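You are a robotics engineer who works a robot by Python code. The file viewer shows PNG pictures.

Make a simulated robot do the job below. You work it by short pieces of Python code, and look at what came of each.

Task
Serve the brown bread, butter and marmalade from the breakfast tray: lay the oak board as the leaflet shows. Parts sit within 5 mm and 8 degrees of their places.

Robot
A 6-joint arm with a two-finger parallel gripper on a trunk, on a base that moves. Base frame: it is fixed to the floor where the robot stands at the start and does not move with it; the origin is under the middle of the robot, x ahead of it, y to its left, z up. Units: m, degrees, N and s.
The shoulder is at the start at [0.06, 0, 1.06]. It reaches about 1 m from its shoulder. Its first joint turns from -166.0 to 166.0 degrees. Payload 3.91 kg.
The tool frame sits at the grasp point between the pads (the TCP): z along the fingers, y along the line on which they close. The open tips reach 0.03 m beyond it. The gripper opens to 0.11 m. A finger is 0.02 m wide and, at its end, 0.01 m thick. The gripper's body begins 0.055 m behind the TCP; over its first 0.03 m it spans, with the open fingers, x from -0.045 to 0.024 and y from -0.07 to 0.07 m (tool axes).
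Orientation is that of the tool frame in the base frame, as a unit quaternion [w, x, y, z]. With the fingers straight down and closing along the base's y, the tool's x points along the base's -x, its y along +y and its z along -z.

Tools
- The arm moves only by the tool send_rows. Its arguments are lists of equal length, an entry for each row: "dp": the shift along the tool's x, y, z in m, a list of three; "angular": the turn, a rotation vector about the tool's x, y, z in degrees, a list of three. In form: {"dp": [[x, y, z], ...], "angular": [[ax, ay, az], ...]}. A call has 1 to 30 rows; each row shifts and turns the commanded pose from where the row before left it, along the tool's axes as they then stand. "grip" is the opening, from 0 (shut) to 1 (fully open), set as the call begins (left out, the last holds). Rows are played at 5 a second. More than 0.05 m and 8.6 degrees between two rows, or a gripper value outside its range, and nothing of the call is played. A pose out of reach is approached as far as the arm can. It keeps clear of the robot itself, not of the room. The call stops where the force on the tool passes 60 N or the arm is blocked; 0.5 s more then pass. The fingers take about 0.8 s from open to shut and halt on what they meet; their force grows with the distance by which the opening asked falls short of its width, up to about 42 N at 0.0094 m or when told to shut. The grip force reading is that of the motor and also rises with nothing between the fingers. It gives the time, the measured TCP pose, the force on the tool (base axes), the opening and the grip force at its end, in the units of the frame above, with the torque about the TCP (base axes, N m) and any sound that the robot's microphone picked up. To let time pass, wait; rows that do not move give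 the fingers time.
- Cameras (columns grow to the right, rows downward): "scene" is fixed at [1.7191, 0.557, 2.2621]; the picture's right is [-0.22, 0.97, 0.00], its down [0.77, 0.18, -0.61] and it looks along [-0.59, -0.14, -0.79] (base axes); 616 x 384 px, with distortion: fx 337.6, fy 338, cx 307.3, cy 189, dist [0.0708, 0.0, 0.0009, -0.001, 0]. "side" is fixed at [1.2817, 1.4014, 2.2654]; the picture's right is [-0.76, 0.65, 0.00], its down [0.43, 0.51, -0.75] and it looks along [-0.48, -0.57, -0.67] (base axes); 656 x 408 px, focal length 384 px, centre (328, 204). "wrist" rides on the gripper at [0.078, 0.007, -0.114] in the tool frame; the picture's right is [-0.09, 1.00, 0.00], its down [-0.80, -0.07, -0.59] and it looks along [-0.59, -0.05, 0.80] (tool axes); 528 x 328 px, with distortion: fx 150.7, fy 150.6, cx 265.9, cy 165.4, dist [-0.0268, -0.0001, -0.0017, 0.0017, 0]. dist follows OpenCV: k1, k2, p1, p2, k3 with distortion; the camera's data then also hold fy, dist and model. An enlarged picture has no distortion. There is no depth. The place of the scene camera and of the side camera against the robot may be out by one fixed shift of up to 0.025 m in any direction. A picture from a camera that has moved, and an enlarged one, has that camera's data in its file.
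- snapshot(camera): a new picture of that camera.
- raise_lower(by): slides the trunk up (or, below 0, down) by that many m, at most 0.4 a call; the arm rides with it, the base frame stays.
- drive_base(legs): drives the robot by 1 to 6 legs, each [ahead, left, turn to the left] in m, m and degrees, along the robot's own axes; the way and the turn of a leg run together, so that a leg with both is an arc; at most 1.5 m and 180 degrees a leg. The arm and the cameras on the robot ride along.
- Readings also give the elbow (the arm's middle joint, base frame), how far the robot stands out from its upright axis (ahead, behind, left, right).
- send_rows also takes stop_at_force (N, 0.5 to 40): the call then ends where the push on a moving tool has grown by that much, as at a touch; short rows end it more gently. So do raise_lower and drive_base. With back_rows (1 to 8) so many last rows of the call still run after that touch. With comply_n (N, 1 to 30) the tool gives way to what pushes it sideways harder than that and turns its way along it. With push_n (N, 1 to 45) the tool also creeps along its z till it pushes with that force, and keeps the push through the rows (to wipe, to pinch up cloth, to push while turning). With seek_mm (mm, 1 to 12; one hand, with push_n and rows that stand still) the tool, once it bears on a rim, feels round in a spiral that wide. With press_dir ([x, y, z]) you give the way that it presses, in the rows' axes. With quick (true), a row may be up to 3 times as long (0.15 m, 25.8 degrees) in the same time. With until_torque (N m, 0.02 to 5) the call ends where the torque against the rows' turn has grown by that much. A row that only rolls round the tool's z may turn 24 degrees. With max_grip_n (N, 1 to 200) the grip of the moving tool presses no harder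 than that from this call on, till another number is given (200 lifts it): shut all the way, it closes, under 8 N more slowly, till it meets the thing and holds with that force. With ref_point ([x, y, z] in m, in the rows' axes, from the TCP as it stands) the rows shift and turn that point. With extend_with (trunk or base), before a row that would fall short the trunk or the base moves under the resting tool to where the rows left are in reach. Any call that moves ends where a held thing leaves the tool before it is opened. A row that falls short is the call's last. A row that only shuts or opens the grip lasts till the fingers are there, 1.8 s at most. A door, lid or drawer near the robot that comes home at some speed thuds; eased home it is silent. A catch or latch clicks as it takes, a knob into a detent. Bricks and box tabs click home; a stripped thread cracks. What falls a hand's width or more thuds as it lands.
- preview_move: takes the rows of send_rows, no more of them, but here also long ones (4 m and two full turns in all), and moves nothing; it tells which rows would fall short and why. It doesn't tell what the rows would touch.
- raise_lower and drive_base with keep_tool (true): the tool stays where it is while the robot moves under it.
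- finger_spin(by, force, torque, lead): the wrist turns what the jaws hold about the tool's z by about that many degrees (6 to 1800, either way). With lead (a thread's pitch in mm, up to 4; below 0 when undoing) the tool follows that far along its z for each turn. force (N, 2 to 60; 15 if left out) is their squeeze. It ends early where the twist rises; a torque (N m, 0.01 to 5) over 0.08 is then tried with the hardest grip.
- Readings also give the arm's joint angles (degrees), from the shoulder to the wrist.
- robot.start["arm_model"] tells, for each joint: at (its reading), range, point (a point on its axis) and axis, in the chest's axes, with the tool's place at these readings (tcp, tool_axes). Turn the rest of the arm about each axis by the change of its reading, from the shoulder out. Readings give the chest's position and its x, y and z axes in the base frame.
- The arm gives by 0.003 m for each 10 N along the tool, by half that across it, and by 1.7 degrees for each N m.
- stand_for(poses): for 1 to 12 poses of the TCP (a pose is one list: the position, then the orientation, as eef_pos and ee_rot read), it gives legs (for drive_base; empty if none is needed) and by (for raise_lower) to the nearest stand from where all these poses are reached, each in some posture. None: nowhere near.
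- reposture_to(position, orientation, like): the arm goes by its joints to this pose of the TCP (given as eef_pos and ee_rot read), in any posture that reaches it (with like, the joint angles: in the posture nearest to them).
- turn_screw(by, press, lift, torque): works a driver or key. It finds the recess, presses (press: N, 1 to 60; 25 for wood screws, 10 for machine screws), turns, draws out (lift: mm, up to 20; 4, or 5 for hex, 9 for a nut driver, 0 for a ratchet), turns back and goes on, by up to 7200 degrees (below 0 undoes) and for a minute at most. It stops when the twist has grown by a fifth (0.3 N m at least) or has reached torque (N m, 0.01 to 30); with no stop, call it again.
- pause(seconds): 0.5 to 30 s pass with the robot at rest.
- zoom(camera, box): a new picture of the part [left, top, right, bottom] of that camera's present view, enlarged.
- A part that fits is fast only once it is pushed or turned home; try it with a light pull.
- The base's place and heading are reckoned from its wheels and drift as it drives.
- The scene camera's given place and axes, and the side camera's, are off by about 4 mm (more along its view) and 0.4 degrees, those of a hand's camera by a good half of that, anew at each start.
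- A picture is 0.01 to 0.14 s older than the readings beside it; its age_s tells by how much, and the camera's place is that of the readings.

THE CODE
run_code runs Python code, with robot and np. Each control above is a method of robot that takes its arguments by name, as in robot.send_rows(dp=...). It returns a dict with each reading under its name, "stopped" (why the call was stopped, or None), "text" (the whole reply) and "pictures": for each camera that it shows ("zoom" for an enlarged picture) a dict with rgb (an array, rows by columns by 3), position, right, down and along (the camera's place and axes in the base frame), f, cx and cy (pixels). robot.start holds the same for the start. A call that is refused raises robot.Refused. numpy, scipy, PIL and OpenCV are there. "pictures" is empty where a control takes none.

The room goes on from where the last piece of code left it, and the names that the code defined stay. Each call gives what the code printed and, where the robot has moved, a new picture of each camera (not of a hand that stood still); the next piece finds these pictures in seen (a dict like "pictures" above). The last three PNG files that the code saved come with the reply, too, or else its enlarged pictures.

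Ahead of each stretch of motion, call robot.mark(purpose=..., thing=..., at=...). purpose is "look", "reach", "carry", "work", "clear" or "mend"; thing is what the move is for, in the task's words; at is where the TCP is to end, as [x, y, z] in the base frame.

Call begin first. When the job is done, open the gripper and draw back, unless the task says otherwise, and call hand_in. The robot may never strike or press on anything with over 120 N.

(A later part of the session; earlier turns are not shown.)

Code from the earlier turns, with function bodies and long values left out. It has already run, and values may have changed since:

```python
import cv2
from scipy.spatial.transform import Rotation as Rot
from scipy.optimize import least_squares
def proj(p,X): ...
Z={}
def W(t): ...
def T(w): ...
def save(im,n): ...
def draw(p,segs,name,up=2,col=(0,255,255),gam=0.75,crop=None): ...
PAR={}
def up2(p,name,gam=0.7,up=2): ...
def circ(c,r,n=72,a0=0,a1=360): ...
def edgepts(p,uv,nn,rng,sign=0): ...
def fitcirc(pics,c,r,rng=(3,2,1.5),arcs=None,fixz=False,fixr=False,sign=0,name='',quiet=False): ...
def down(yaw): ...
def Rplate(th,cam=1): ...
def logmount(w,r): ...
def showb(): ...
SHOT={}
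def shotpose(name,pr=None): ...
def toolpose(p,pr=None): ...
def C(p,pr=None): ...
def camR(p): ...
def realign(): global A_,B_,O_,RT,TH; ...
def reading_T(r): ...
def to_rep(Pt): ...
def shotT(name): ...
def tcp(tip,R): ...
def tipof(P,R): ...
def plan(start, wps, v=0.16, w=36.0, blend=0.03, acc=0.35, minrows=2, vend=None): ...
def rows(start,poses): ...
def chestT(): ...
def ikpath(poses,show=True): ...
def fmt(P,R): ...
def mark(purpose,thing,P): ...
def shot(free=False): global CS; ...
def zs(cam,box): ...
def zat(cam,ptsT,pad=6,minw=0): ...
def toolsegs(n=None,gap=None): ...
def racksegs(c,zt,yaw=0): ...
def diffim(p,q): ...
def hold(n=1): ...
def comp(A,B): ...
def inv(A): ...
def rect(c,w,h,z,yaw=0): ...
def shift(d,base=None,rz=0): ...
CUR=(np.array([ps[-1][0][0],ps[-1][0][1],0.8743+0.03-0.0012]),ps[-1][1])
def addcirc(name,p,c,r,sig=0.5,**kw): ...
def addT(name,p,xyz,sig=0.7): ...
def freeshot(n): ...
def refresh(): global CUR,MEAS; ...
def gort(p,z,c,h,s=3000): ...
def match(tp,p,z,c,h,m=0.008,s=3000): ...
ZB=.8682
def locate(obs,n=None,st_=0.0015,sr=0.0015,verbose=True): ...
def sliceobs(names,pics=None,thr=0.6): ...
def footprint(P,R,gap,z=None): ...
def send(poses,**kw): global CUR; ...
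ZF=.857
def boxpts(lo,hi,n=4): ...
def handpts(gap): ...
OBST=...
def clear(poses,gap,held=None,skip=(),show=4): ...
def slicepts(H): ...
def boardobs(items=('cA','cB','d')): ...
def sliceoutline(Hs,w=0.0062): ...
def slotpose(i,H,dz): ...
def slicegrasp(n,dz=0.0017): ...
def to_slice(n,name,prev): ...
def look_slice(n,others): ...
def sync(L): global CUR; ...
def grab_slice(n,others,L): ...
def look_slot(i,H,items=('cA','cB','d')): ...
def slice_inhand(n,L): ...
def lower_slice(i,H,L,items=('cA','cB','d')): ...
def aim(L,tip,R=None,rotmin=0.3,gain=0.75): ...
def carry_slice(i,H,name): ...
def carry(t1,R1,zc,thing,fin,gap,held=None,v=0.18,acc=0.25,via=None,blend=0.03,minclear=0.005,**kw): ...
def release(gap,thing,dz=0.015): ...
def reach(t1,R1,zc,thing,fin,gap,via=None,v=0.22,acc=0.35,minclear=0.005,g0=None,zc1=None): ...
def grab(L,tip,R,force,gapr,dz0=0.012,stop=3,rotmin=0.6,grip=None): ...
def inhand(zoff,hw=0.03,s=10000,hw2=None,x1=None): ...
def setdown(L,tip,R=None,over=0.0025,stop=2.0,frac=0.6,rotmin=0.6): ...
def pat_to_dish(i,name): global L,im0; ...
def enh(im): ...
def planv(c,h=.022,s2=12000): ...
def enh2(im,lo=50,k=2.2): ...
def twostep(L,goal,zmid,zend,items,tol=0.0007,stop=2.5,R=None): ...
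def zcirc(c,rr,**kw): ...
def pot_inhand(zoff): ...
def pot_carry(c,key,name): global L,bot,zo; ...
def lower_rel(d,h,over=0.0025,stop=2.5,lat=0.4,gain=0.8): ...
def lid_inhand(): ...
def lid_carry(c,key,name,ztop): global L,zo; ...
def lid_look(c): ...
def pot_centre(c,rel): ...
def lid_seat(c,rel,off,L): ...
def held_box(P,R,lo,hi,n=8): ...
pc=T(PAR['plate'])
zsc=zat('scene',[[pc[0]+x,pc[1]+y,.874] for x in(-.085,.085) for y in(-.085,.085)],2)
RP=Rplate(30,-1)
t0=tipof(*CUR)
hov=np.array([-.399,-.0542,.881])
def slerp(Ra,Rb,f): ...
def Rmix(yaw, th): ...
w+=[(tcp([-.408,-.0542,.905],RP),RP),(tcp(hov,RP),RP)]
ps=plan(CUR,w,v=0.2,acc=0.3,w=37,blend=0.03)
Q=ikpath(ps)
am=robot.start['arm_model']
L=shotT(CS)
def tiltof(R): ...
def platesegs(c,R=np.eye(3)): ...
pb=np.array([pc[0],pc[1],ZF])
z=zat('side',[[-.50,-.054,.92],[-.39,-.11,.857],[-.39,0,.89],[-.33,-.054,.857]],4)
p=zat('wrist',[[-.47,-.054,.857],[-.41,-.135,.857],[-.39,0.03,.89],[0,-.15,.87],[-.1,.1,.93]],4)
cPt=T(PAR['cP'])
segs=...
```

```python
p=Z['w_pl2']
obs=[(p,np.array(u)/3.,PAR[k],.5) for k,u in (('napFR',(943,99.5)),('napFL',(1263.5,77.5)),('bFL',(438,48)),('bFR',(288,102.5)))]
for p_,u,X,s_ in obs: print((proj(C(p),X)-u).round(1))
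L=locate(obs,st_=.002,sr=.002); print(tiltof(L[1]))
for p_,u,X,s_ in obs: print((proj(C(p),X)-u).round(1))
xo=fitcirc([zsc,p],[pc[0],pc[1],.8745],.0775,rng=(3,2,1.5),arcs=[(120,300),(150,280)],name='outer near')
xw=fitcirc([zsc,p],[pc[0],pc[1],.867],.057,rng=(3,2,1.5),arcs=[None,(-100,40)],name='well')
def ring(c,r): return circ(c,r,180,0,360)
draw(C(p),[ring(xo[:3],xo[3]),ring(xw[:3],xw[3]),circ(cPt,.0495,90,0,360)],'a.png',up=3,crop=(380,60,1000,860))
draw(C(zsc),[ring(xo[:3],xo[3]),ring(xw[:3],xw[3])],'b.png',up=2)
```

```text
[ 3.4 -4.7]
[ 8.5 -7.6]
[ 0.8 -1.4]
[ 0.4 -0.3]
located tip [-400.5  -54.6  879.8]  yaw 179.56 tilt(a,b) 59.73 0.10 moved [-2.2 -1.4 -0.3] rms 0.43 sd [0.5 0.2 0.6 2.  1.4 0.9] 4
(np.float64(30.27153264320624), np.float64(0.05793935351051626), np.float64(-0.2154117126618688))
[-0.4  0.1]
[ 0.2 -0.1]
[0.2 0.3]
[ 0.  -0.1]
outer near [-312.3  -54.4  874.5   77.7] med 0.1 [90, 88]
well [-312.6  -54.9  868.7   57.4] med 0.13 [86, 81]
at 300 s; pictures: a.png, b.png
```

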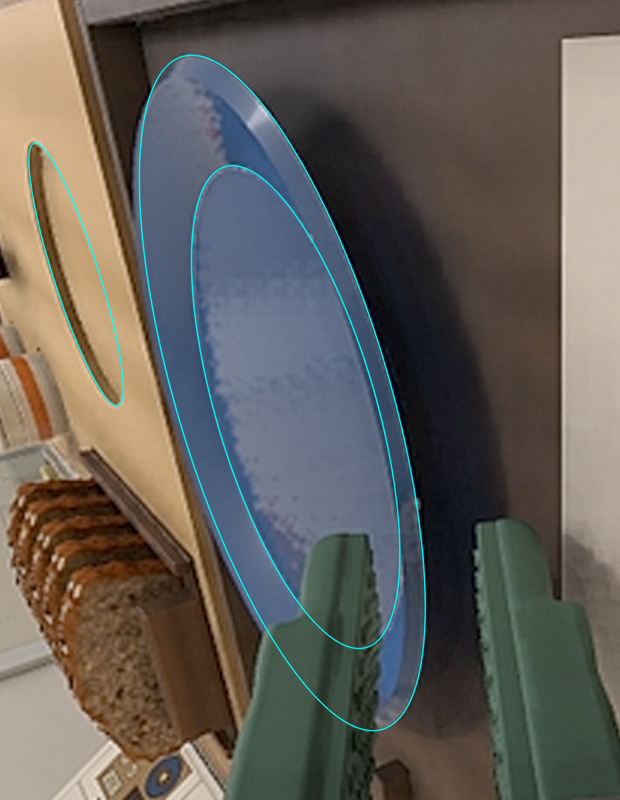

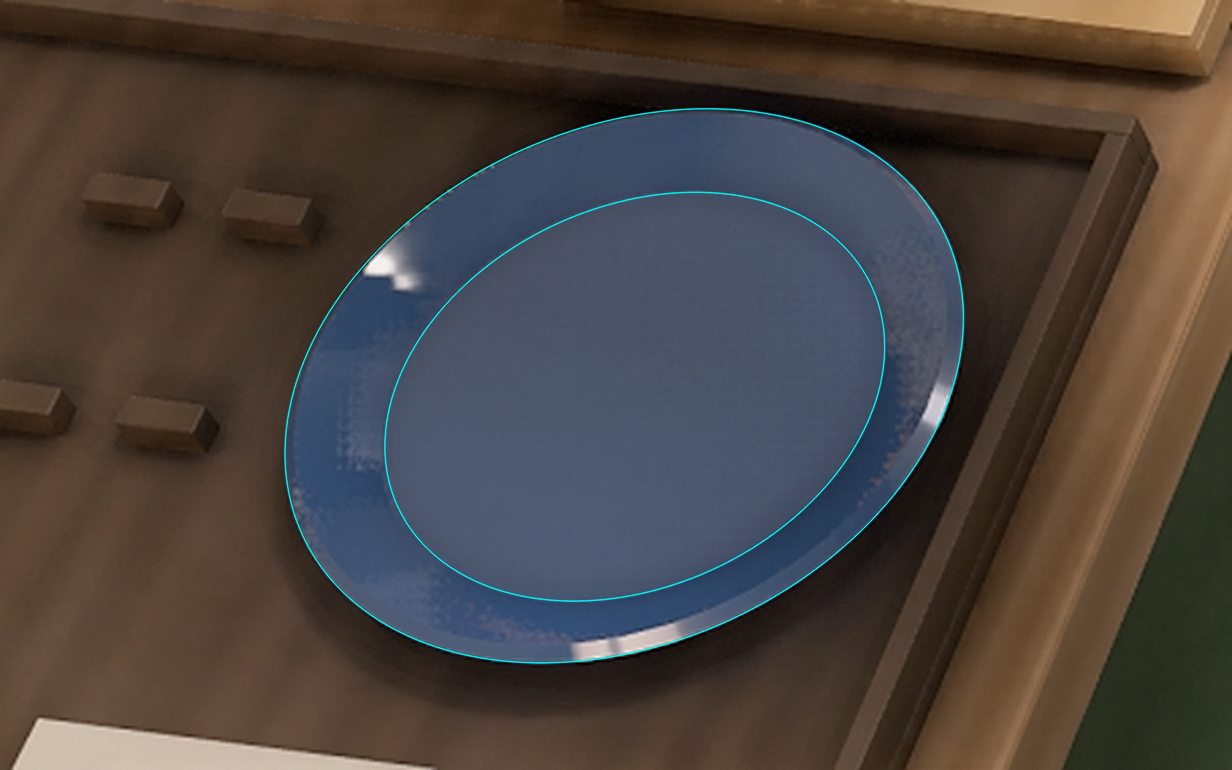

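```python
PLC=np.array([-.3123,-.0545,ZF])
def platesegs(c,R=np.eye(3)):
    out=[]
    for rr,h in ((.0777,.0175),(.0745,.020),(.0574,.0116),(.048,0)):
        t=np.linspace(0,2*np.pi,181); out.append(W(np.asarray(c)+np.stack([rr*np.cos(t),rr*np.sin(t),h+0*t],1)@R.T))
    return out
d=np.array([-.3738,-.0545,.8742])-tipof(*L); print(d)
dS=SHOT[CS]['d'].copy()
r=send(plan(CUR,[shift([d[0]*.45,d[1],d[2]*.9]),shift(d)],v=0.022,acc=0.1,blend=0.003),stop_at_force=2.5)
shot(); 
p=zat('wrist',[[-.47,-.054,.857],[-.41,-.135,.857],[-.39,0.03,.89],[0,-.15,.87],[-.1,.1,.93]],4); Z['w_pl3']=p
SHOT[CS]['d']=dS; L=shotT(CS); print(fmt(*L))
bsq=W(np.array([[-.195,-.15,ZB],[.195,-.15,ZB],[.195,.15,ZB],[-.195,.15,ZB],[-.195,-.15,ZB]]))
draw(C(p),platesegs(PLC)[:3]+[circ(cPt,.0495,90,0,360),bsq,np.array([PAR['napBL'],PAR['napFL'],PAR['napFR']])],'a.png',up=3)
p2=zat('wrist',[[-.41,-.054,.89],[-.38,-.08,.857],[-.39,-.03,.88],[-.35,-.054,.857]],4); up2(p2,'b.png',.55)
```

```text
[ 0.02665751  0.00013145 -0.00557123]
t 301.7 tip [-372.8  -53.5  874.9]  yaw 179.56 tilt(a,b) 59.80 0.01 | err [-0.5  0.6 -0.6] [ 0.19  0.2  -0.11] | F [ 0.7 -0.4  0.1] gap 0.0174 gf 0.1 q [-34.0, 56.3, 0.0, 108.2, -50.6, 69.0, 76.4] None []
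tip [-375.5  -55.3  874.3]  yaw 179.63 tilt(a,b) 59.75 0.08
at 302 s; pictures: scene, wrist, side, a.png, b.png
```

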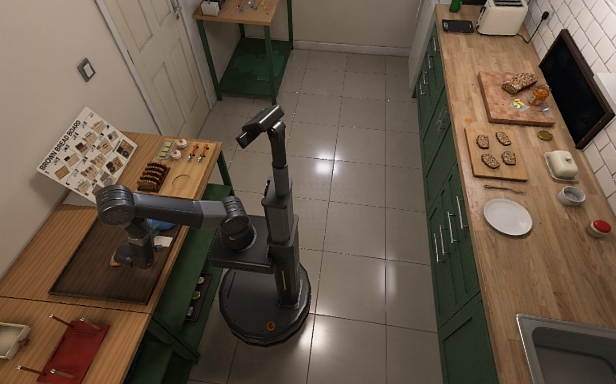

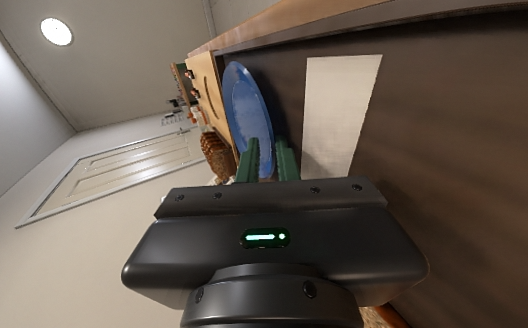

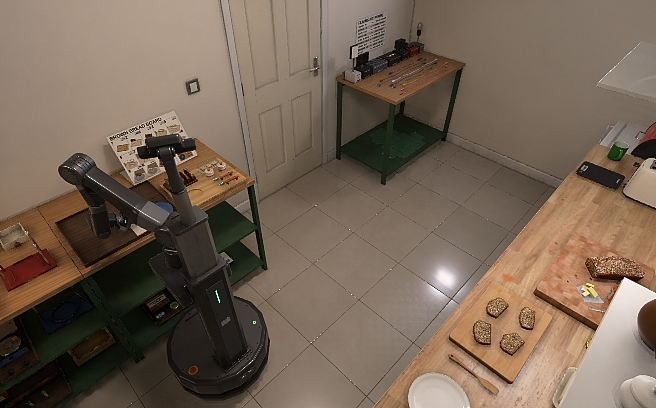

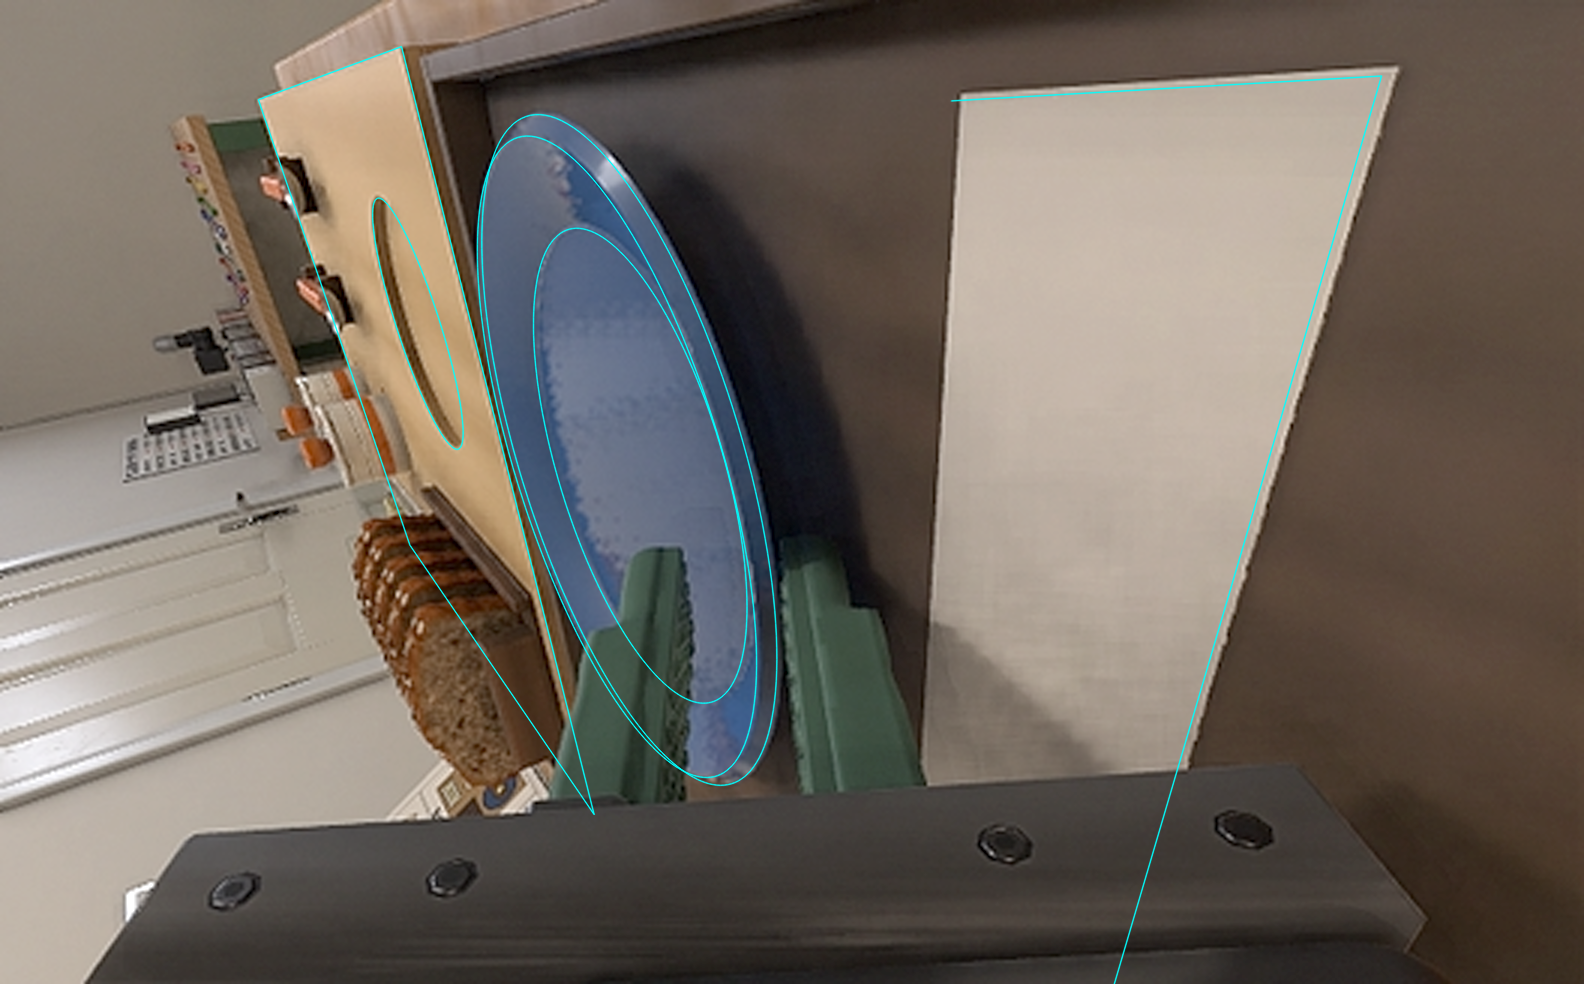

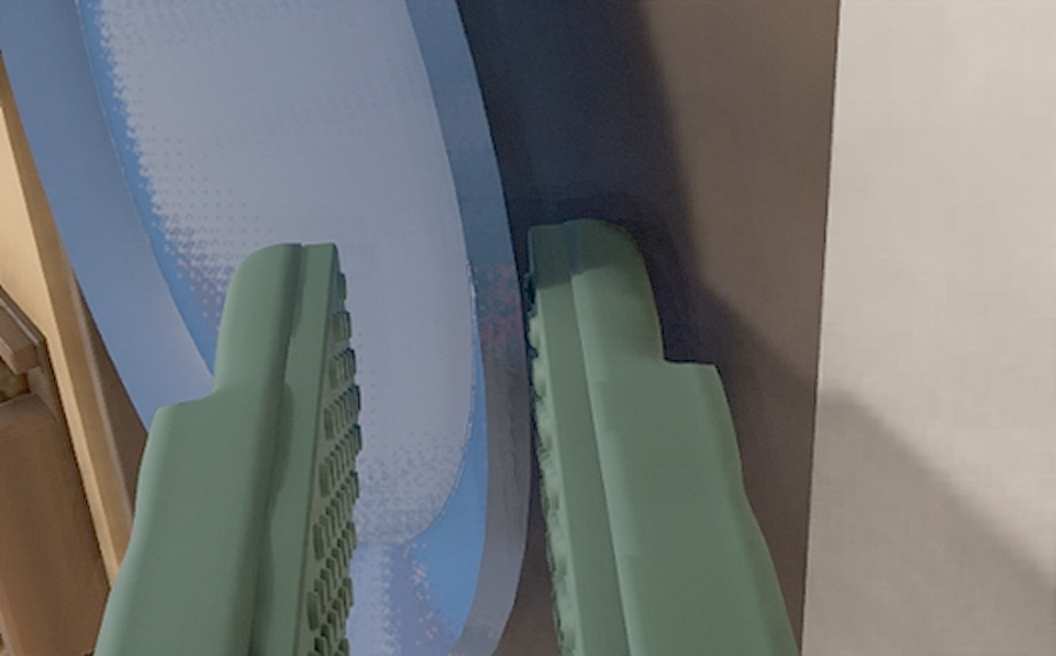

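```python
p=Z['w_pl3']
obs=[(p,np.array(u)/3.,PAR[k],.5) for k,u in (('napFR',(961.5,94.5)),('napFL',(1399,67)),('bFL',(403,46)),('bFR',(258,99.5)))]
L=locate(obs,st_=.002,sr=.002); dS=SHOT[CS]['d'].copy()
xo=fitcirc([p],[pc[0],pc[1],.8745],.0777,rng=(3,2,1.5),arcs=[(150,290)],fixr=True,name='outer near')
r=send(hold(),grip=0,max_grip_n=40)
print(r['ft_force'],r['ft_torque'])
shot(); SHOT[CS]['d']=dS; L=shotT(CS); print(fmt(*L))
p=zat('wrist',[[-.47,-.054,.857],[-.41,-.135,.857],[-.39,0.03,.89],[0,-.15,.87],[-.1,.1,.93]],4); Z['w_pl4']=p
draw(C(p),platesegs(PLC)[:3]+[circ(cPt,.0495,90,0,360),bsq,np.array([PAR['napBL'],PAR['napFL'],PAR['napFR']])],'a.png',up=3)
p2=zat('wrist',[[-.41,-.054,.89],[-.38,-.08,.857],[-.39,-.03,.88],[-.35,-.054,.857]],4); up2(p2,'b.png',.55)
```

```text
located tip [-374.8  -54.8  875.1]  yaw 179.62 tilt(a,b) 59.68 0.08 moved [-1.5 -0.9  0.5] rms 0.37 sd [0.3 0.1 0.5 2.  1.6 0.8] 4
outer near [-311.7  -54.   874.2   77.7] med 0.09 [86]
t 302.5 tip [-373.   -54.   876.1]  yaw 179.92 tilt(a,b) 60.18 -0.21 | err [-0.6  0.1  0.6] [-0.02 -0.18 -0.11] | F [-0.   0.5  1.3] gap 0.0039 gf 41.8 q [-34.0, 56.4, 0.0, 108.1, -50.7, 69.4, 76.4] None ['mean force: [0.01, -0.05, 0.4]']
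[0.1, -0.5, 1.3] [-0.01, 0.21, -0.01]
tip [-374.1  -54.4  876.3]  yaw 179.82 tilt(a,b) 60.07 -0.01
at 303 s; pictures: scene, wrist, side, a.png, b.png
```

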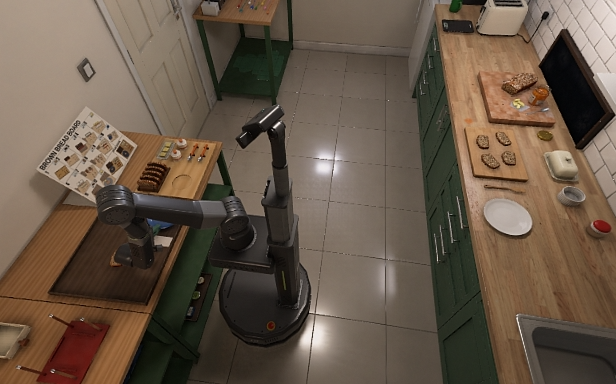

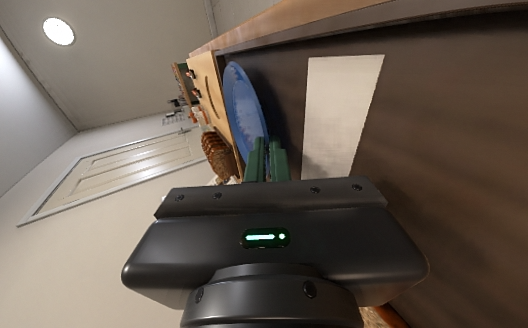

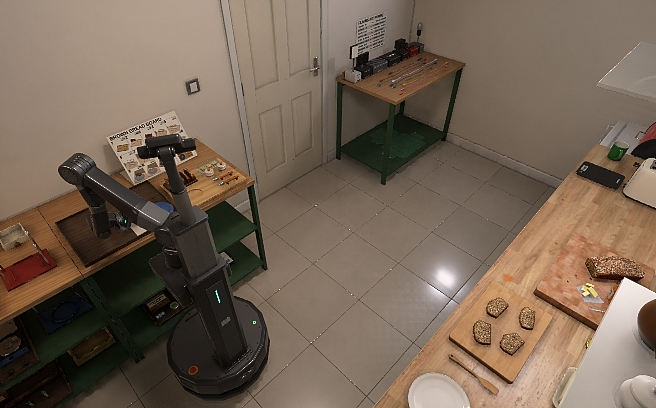

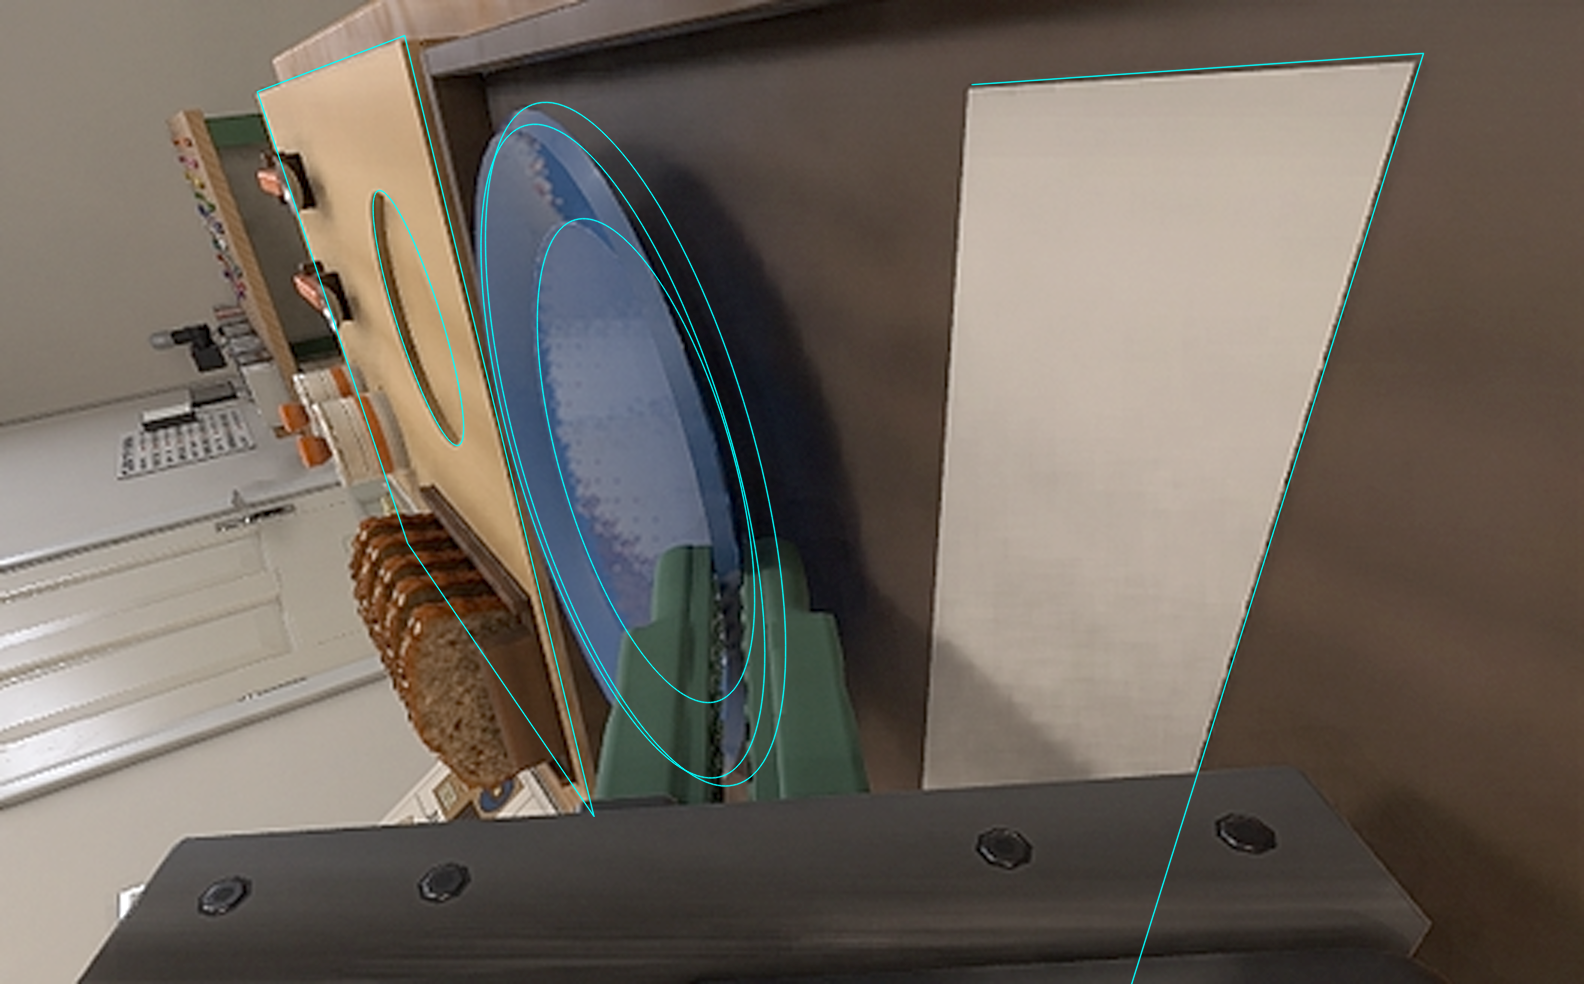

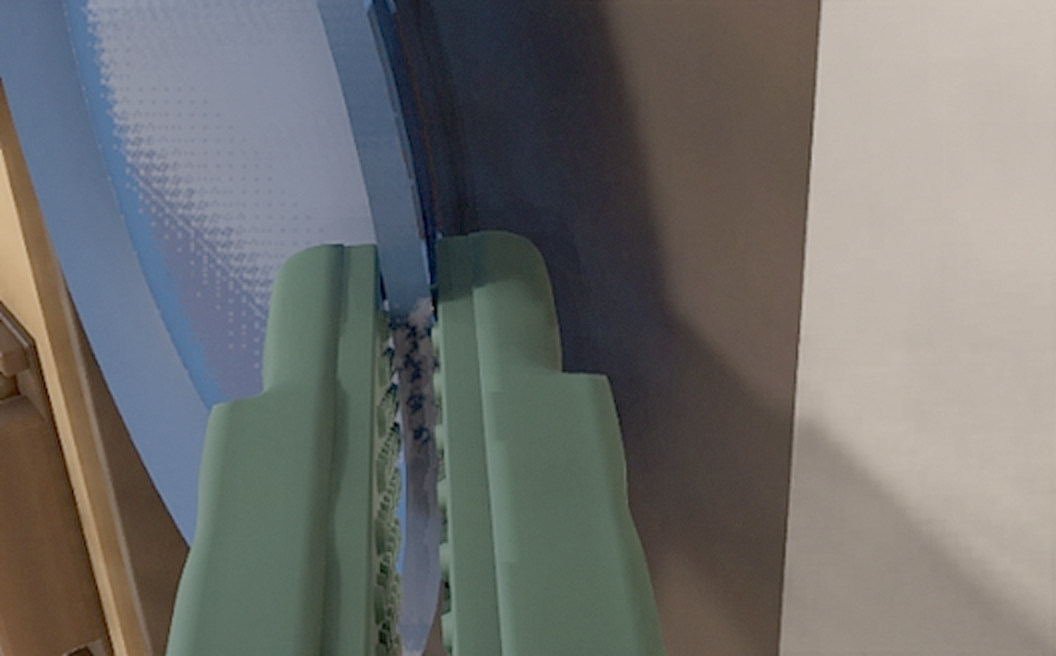

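```python
OBST.pop('plate')
def platefit(p,c0,tl0=(0,0),arcs=None,rng=(4,2.5,1.5),show=None,prior=None):
    cp=C(p); x=np.array([*c0,*np.radians(tl0)])
    arcs=arcs or [(.0777,.0175,200,275),(.0745,.020,200,262),(.0745,.020,-50,30),(.0574,.0116,-95,35)]
    def Rm(x): return Rot.from_rotvec([x[3],x[4],0]).as_matrix()
    def pts(x,a,n=50):
        t=np.radians(np.linspace(a[2],a[3],n)); return W(x[:3]+np.stack([a[0]*np.cos(t),a[0]*np.sin(t),a[1]+0*t],1)@Rm(x).T)
    for rg in rng:
        E=[]
        for a in arcs:
            uv=proj(cp,pts(x,a)); tg=np.gradient(uv,axis=0); tg/=np.linalg.norm(tg,axis=1,keepdims=True); nn=np.stack([-tg[:,1],tg[:,0]],1)
            e,ok=edgepts(p,uv,nn,rg,0); E.append((e,ok,nn))
        def res(y):
            out=[]
            for a,(e,ok,nn) in zip(arcs,E):
                uv=proj(cp,pts(y,a)); out.append(((uv-e)*nn).sum(1)[ok])
            return np.concatenate(out)
        s=least_squares(res,x,loss='cauchy',f_scale=0.4,x_scale=[1e-3]*3+[1e-2]*2); x=s.x
    sd=np.sqrt(np.diag(np.linalg.inv(s.jac.T@s.jac)))*.5
    print('plate foot centre',(x[:3]*1000).round(1),'tilt about a,b',np.degrees(x[3:]).round(2),'med',np.median(abs(s.fun)).round(2),'n',[int(e[1].sum()) for e in E],'sd',(sd[:3]*1000).round(2),np.degrees(sd[3:]).round(2))
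    if show: draw(cp,[pts(x,a) for a in arcs]+platesegs(x[:3],Rm(x))[3:],show,up=3)
    return x[:3],Rm(x)
p=Z['w_pl4']
obs=[(p,np.array(u)/3.,PAR[k],.5) for k,u in (('napFR',(968,90)),('napFL',(1415,62)),('bFL',(404,39)),('bFR',(257,93)))]
L=locate(obs,st_=.002,sr=.002); dS=SHOT[CS]['d'].copy()
c_,R_=platefit(Z['w_pl3'],PLC)
c_,R_=platefit(p,PLC+[.003,0,.0022],(0,2.5),rng=(5,3,1.5))
t0=tipof(*CUR); R25=Rplate(25,-1)
mark('carry','plate',tcp([-.163,-.0596,.881],R25))
ps=plan(CUR,[(tcp(t0+[0,0,.03],R25),R25)],v=0.04,acc=0.1,w=20); clear(ps,.004)
r=send(ps+[ps[-1]]*2); print(r['ft_force'],r['ft_torque'])
shot(); SHOT[CS]['d']=dS; L=shotT(CS); print(fmt(*L),tiltof(L[1]))
p=zat('wrist',[[-.45,-.054,.857],[-.41,-.135,.857],[-.39,0.03,.92],[0,-.15,.87],[-.1,.1,.93],[-.3,-.135,.92]],4); Z['w_pl5']=p
up2(p,'a.png',.6,up=3)
```

```text
located tip [-374.3  -54.8  875.8]  yaw 179.85 tilt(a,b) 60.11 0.02 moved [-1.6 -1.3  0. ] rms 0.23 sd [0.3 0.1 0.5 2.  1.4 0.9] 4
plate foot centre [-323.5  -53.9  862.8] tilt about a,b [1.35 0.44] med 0.18 n [50, 48, 45, 38] sd [1.53 0.1  0.56] [0.11 0.15]
plate foot centre [-327.4  -53.9  867.1] tilt about a,b [1.4  3.17] med 0.22 n [50, 46, 44, 36] sd [1.88 0.11 0.64] [0.11 0.15]
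clear [(('body', 'tray'), 9.4, 0), (('tips', 'tray'), 9.7, 0), (('body', 'table'), 15.4, 0), (('tips', 'table'), 15.7, 0)]
t 304.2 tip [-372.8  -53.7  905.5]  yaw 179.37 tilt(a,b) 64.58 -0.04 | err [-0.4  0.4  0.1] [ 0.24  0.42 -0.13] | F [-0.4  0.9 -3.4] gap 0.004 gf 41.9 q [-35.0, 54.6, 0.0, 107.8, -50.4, 75.2, 75.4] None ['mean force: [0.0, 0.04, -2.81]']
[0.5, -0.8, -3.4] [0.07, -0.24, 0.02]
tip [-373.9  -55.   905.4]  yaw 179.66 tilt(a,b) 64.55 0.15 (np.float64(25.447562609985198), np.float64(0.07092369174447372), np.float64(-0.16052283045940208))
at 304 s; pictures: scene, wrist, side, a.png
```

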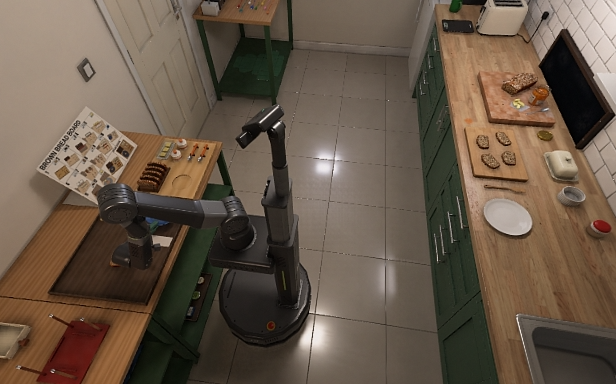

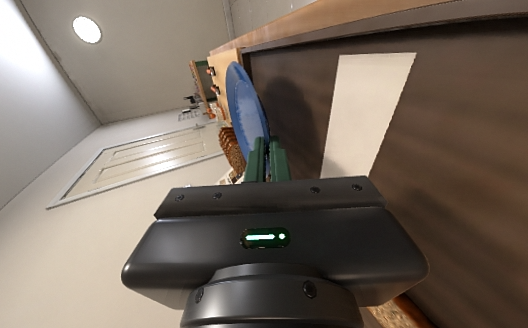

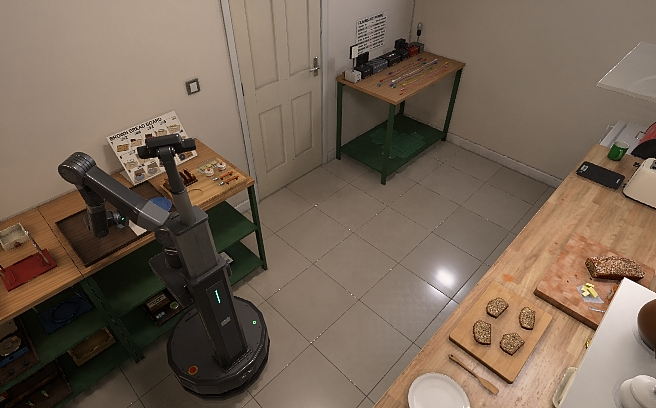

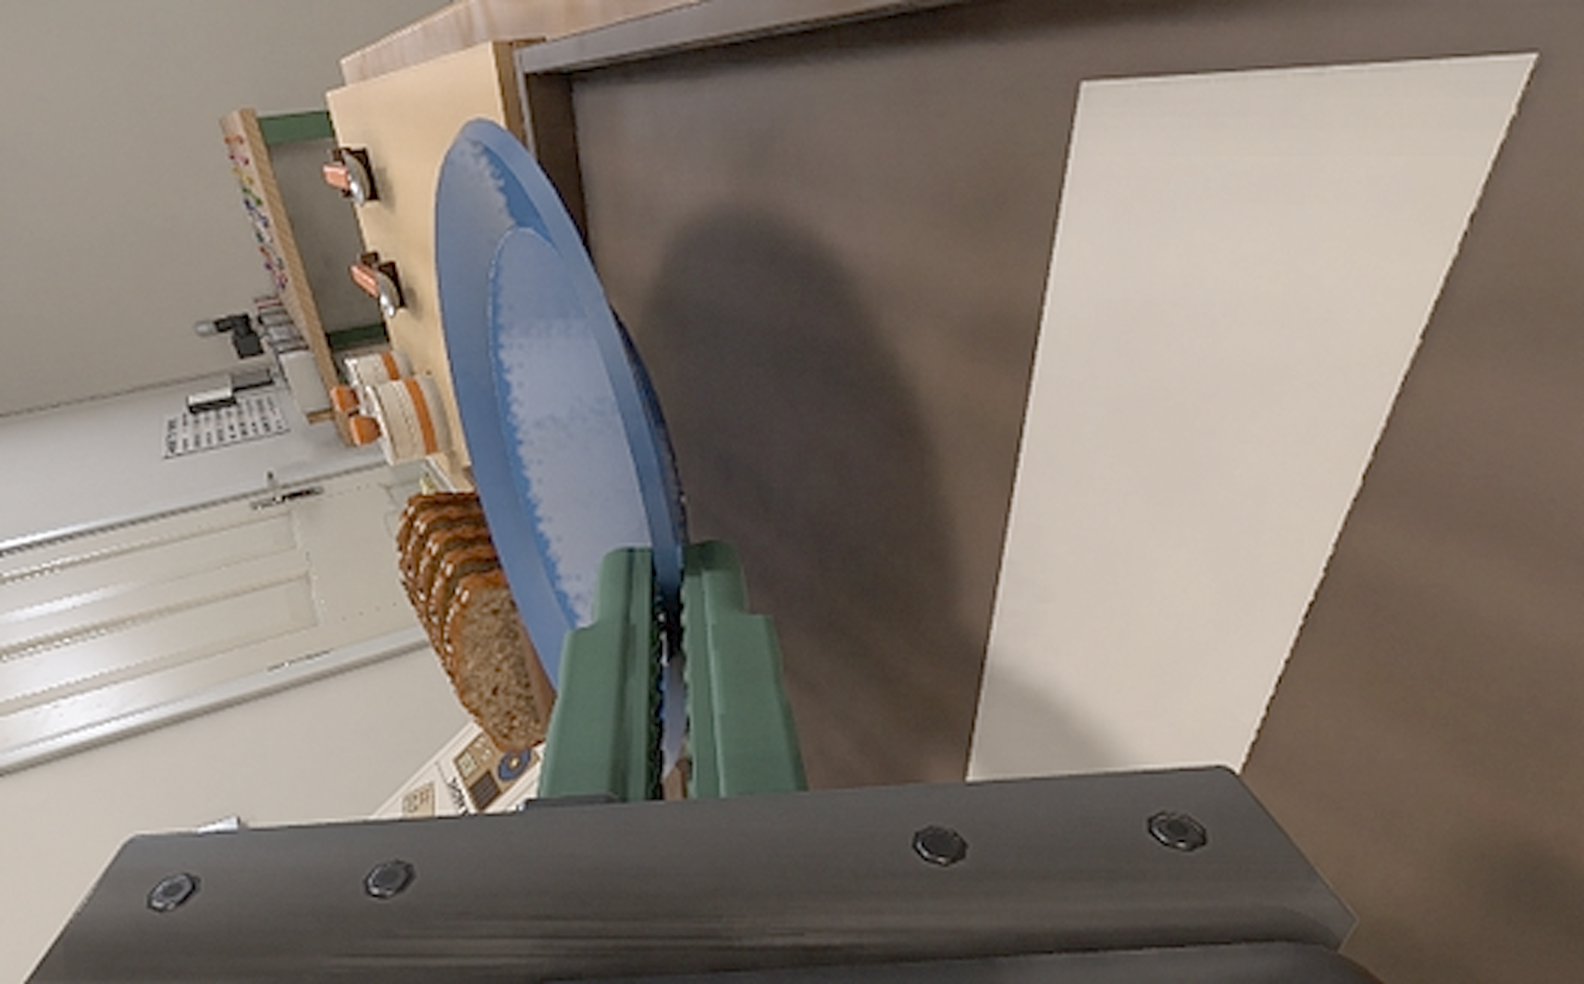

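```python
from scipy.spatial import cKDTree
def Rm2(t): return Rot.from_rotvec([t[0],t[1],0]).as_matrix()
def ringpts(c,R,rr,h,a0,a1,n):
    t=np.radians(np.linspace(a0,a1,n)); return W(np.asarray(c)+np.stack([rr*np.cos(t),rr*np.sin(t),h+0*t],1)@R.T)
def curvedist(cp,X,e):
    uv=proj(cp,X); i=np.clip(cKDTree(uv).query(e)[1],1,len(uv)-2); tg=uv[i+1]-uv[i-1]; tg/=np.linalg.norm(tg,axis=1,keepdims=True)
    d=e-uv[i]; return d[:,0]*tg[:,1]-d[:,1]*tg[:,0]
def getedges(p,c,R,arcs,rings,rg):
    cp=C(p); E=[]
    for k,a0,a1 in arcs:
        uv=proj(cp,ringpts(c,R,*rings[k],a0,a1,max(8,int((a1-a0)/2)))); tg=np.gradient(uv,axis=0); tg/=np.linalg.norm(tg,axis=1,keepdims=True); nn=np.stack([-tg[:,1],tg[:,0]],1)
        e,ok=edgepts(p,uv,nn,rg,0); E.append((k,a0,a1,e[ok]))
    return E
RINGS={'o':(.0777,.0175),'r':(.0745,.020),'w':(.0574,.0116)}
ARCS=[('o',200,292),('r',200,255),('r',-45,35),('w',-85,40)]
def showedges(p,E,c,R,name,crop=None):
    im=draw(C(p),[ringpts(c,R,*RINGS[k],0,360,360) for k in RINGS],None,up=4,gam=.6)
    for k,a0,a1,e in E:
        for u in e: cv2.circle(im,(int(u[0]*4),int(u[1]*4)),2,(255,0,0),-1)
    if crop: im=im[crop[1]:crop[3],crop[0]:crop[2]]
    if name: save(im,name)
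    return im
ims=[]
for k,cr in (('w_pl2',(640,100,1140,1100)),('w_pl3',(600,100,1100,1100))):
    E=getedges(Z[k],PLC+[.0004,.0003,0],np.eye(3),ARCS,RINGS,2); ims.append(showedges(Z[k],E,PLC+[.0004,.0003,0],np.eye(3),None,cr))
    im=draw(C(Z[k]),[],None,up=4,gam=.6,crop=cr); ims.append(im)
save(np.hstack(ims[:3]),'a.png')
```

```text
at 304 s; pictures: a.png
```

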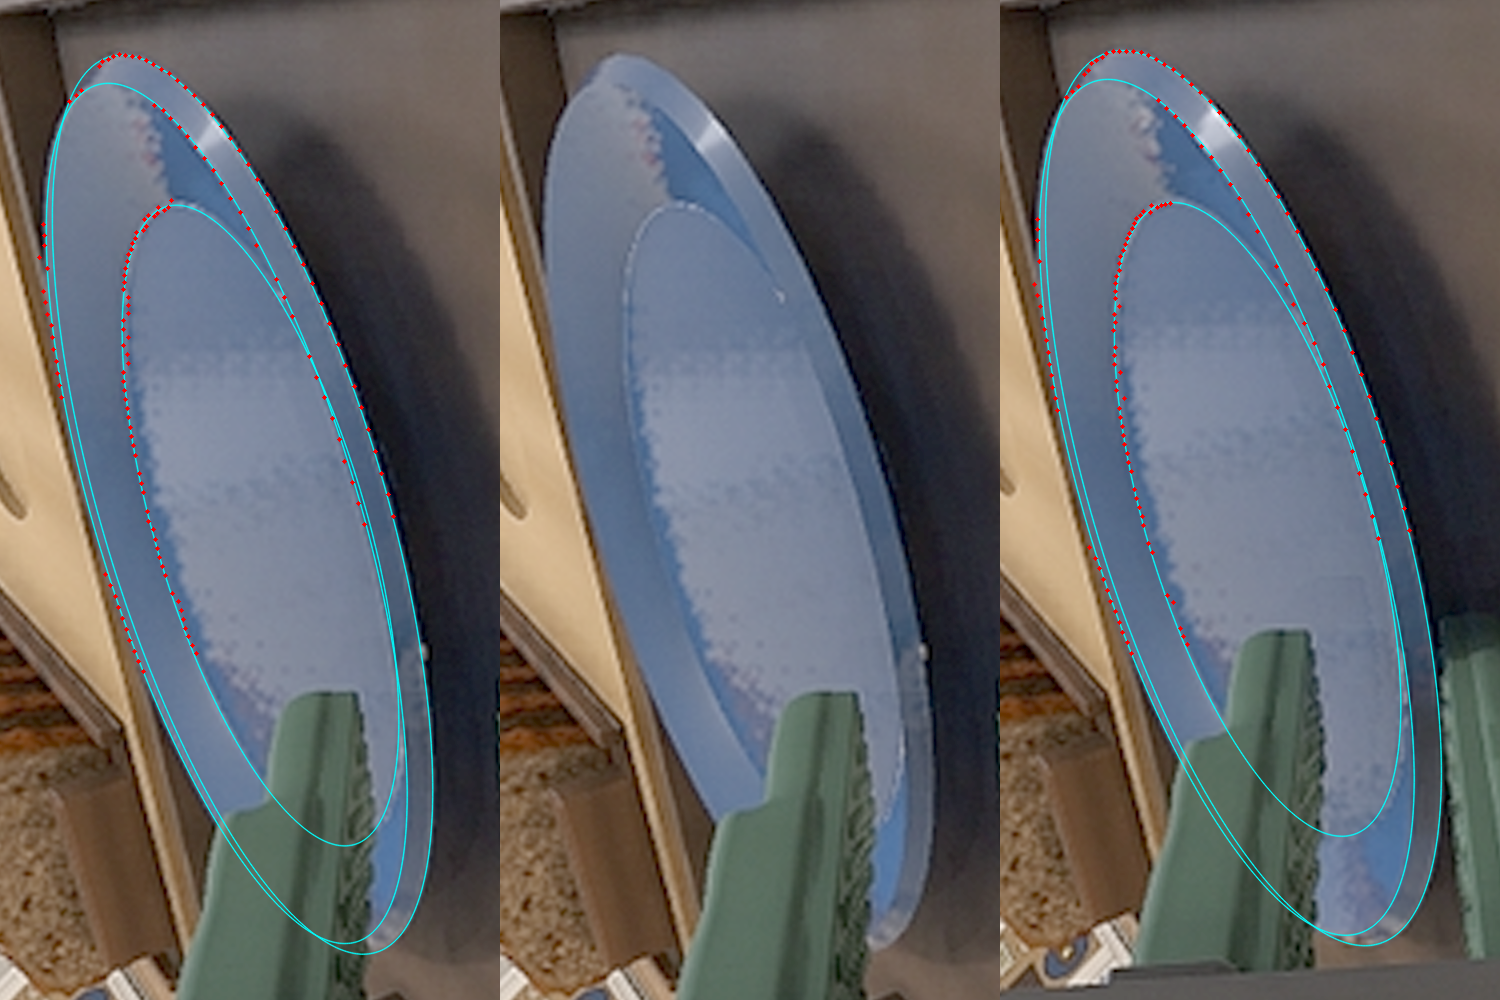

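```python
Es={k:getedges(Z[k],PLC+[.0004,.0003,0],np.eye(3),ARCS,RINGS,2) for k in('w_pl2','w_pl3')}
cps={k:C(Z[k]) for k in Es}
def res(y):
    rg={'o':(.0777,y[0]),'r':(y[1],y[2]),'w':(y[3],y[4])}; out=[]
    for j,k in enumerate(Es):
        c=PLC+[y[5+2*j],y[6+2*j],0]
        for kk,a0,a1,e in Es[k]: out.append(curvedist(cps[k],ringpts(c,np.eye(3),*rg[kk],a0-15,a1+15,400),e))
    return np.concatenate(out+[y[5:]/.0005])
s=least_squares(res,[.0175,.0745,.02,.0574,.0116,0,0,0,0],loss='cauchy',f_scale=.3,x_scale=1e-3); print((s.x*1000).round(2),np.median(abs(s.fun)))
RINGS={'o':(.0777,s.x[0]),'r':(s.x[1],s.x[2]),'w':(s.x[3],s.x[4])}
def platefit(pics,c0,tl0,arcs,rng=(3,2,1.5),pose=None,ztool=None,name=None,crop=None):
    x=np.array([*c0,*np.radians(tl0)]); cps=[C(p) for p in pics]
    for rg in rng:
        Es=[getedges(p,x[:3],Rm2(x[3:]),a,RINGS,rg) for p,a in zip(pics,arcs)]
        def edge_tool(y):
            P,R=pose; X=T(ringpts(y[:3],Rm2(y[3:]),*RINGS['o'],180,180,1))[0]; return R.T@(X-tipof(P,R))
        def res(y):
            out=[curvedist(cp,ringpts(y[:3],Rm2(y[3:]),*RINGS[k],a0-15,a1+15,400),e)/.3 for cp,E in zip(cps,Es) for k,a0,a1,e in E if len(e)]
            return np.concatenate(out)
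        def res2(y):
            o=res(y)
            if ztool is not None: o=np.concatenate([o,np.repeat((edge_tool(y)[2]-ztool)/.002,30)])
            return o
        s=least_squares(res2,x,loss='cauchy',f_scale=1,x_scale=[1e-3]*3+[1e-2]*2); x=s.x
    sd=np.sqrt(np.diag(np.linalg.inv(s.jac.T@s.jac)))
    print('foot centre',(x[:3]*1000).round(1),'tilt a,b',np.degrees(x[3:]).round(2),'med px',(np.median(abs(res(x)))*.3).round(2),'sd',(sd[:3]*1000).round(2),np.degrees(sd[3:]).round(2),'edge in tool',None if pose is None else (edge_tool(x)*1000).round(1))
    if name: showedges(pics[0],Es[0],x[:3],Rm2(x[3:]),name,crop)
    return x
x3=platefit([Z['w_pl3']],PLC,(0,0),[ARCS],pose=shotT(Z['w_pl3']['shot']))
x4=platefit([Z['w_pl4']],PLC+[.003,0,.0025],(0,2.7),[ARCS],rng=(4,3,2,1.5),pose=shotT(Z['w_pl4']['shot']),name='a.png',crop=(560,100,1100,1100))
p=Z['w_pl5']
obs=[(p,np.array(u)/3.,PAR[k],.5) for k,u in (('napFR',(1080.5,82)),('napFL',(1539,53)),('bFL',(492,42)),('bFR',(327,92)))]
L=locate(obs,st_=.002,sr=.002); dS=SHOT[CS]['d'].copy()
P4,R4=shotT(Z['w_pl4']['shot']); c5=L[0]+L[1]@R4.T@(x4[:3]-P4)
x5=platefit([p],c5-[0,0,.003],(0,2),[ARCS],rng=(6,4,3,2,1.5),pose=L,name='b.png',crop=(500,100,1040,1100))
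```

```text
[17.44 74.57 20.38 58.1  11.4   0.09  0.34  0.17  0.33] 0.12520879188616502
foot centre [-311.   -54.1  856.6] tilt a,b [-0.02 -0.06] med px 0.12 sd [0.75 0.07 0.27] [0.07 0.06] edge in tool [ -0.7   8.  -11.4]
foot centre [-310.1  -54.2  859.2] tilt a,b [-0.15  2.57] med px 0.13 sd [0.82 0.07 0.28] [0.07 0.05] edge in tool [ -0.7   2.6 -13.1]
located tip [-374.1  -55.4  904.7]  yaw 179.57 tilt(a,b) 64.58 0.02 moved [-1.8 -1.7 -0.6] rms 0.74 sd [0.3 0.2 0.6 2.  1.5 1.1] 4
foot centre [-303.5  -55.4  886.8] tilt a,b [-1.82  0.62] med px 0.36 sd [1.14 0.08 0.31] [0.08 0.08] edge in tool [-0.5  2.7 -6.4]
at 304 s; pictures: a.png, b.png
```

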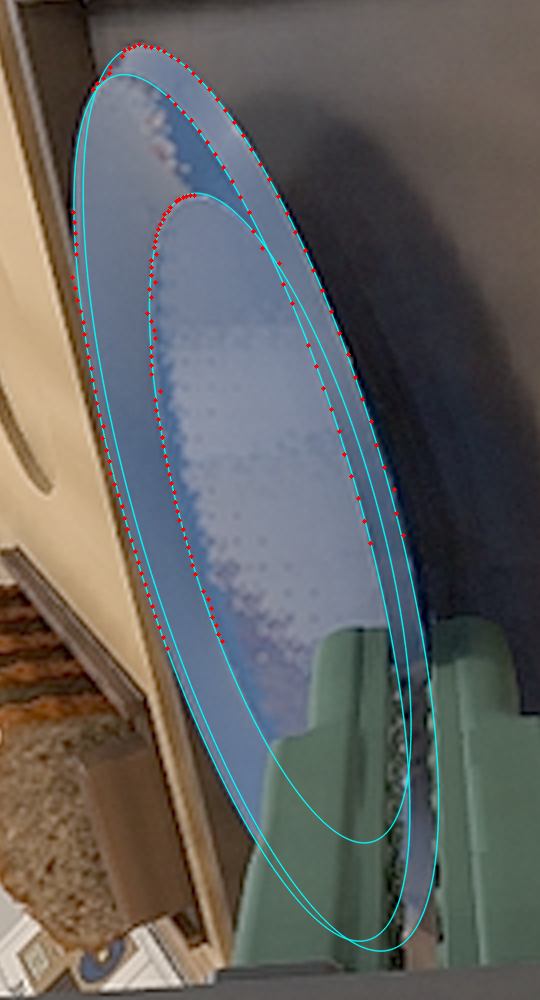

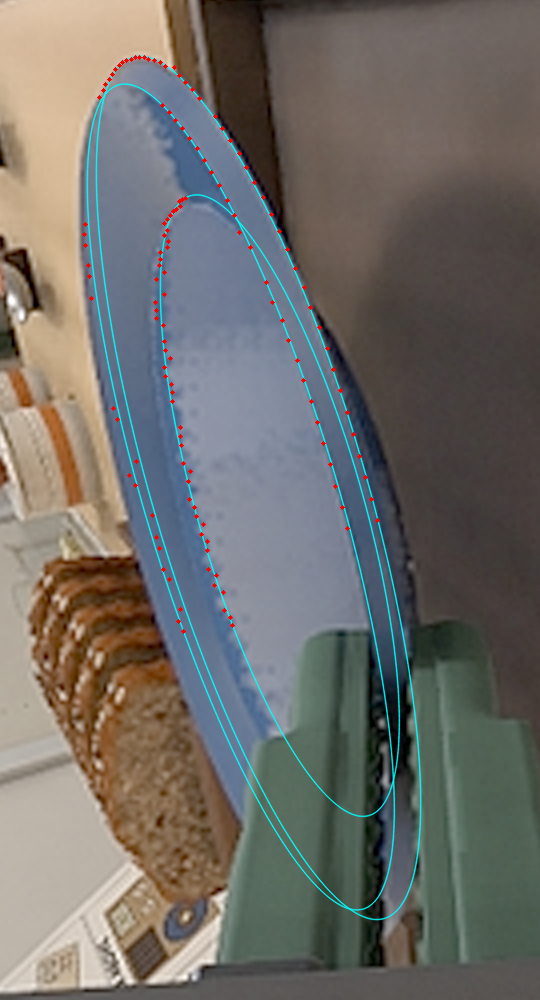

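```python
x5=platefit([p],c5-[0,0,.001],(0,-1),[ARCS],rng=(4,3,2,1.5),pose=L,name='b.png',crop=(500,100,1040,1100))
p2=zat('wrist',T(ringpts(x5[:3],Rm2(x5[3:]),.05,0,150,290,10)),5); Z['w_pl5b']=p2
R5=Rm2(x5[3:])
draw(C(p2),[ringpts(x5[:3],R5,.048,0,0,360,200),ringpts(x5[:3],R5,*RINGS['o'],0,360,200)],'a.png',up=2,gam=.5); up2(p2,'c.png',.5)
```

```text
foot centre [-309.1  -54.7  890.9] tilt a,b [ 0.01 -0.17] med px 0.11 sd [0.9  0.06 0.24] [0.05 0.06] edge in tool [ -0.7   2.4 -13. ]
at 304 s; pictures: b.png, a.png, c.png
```

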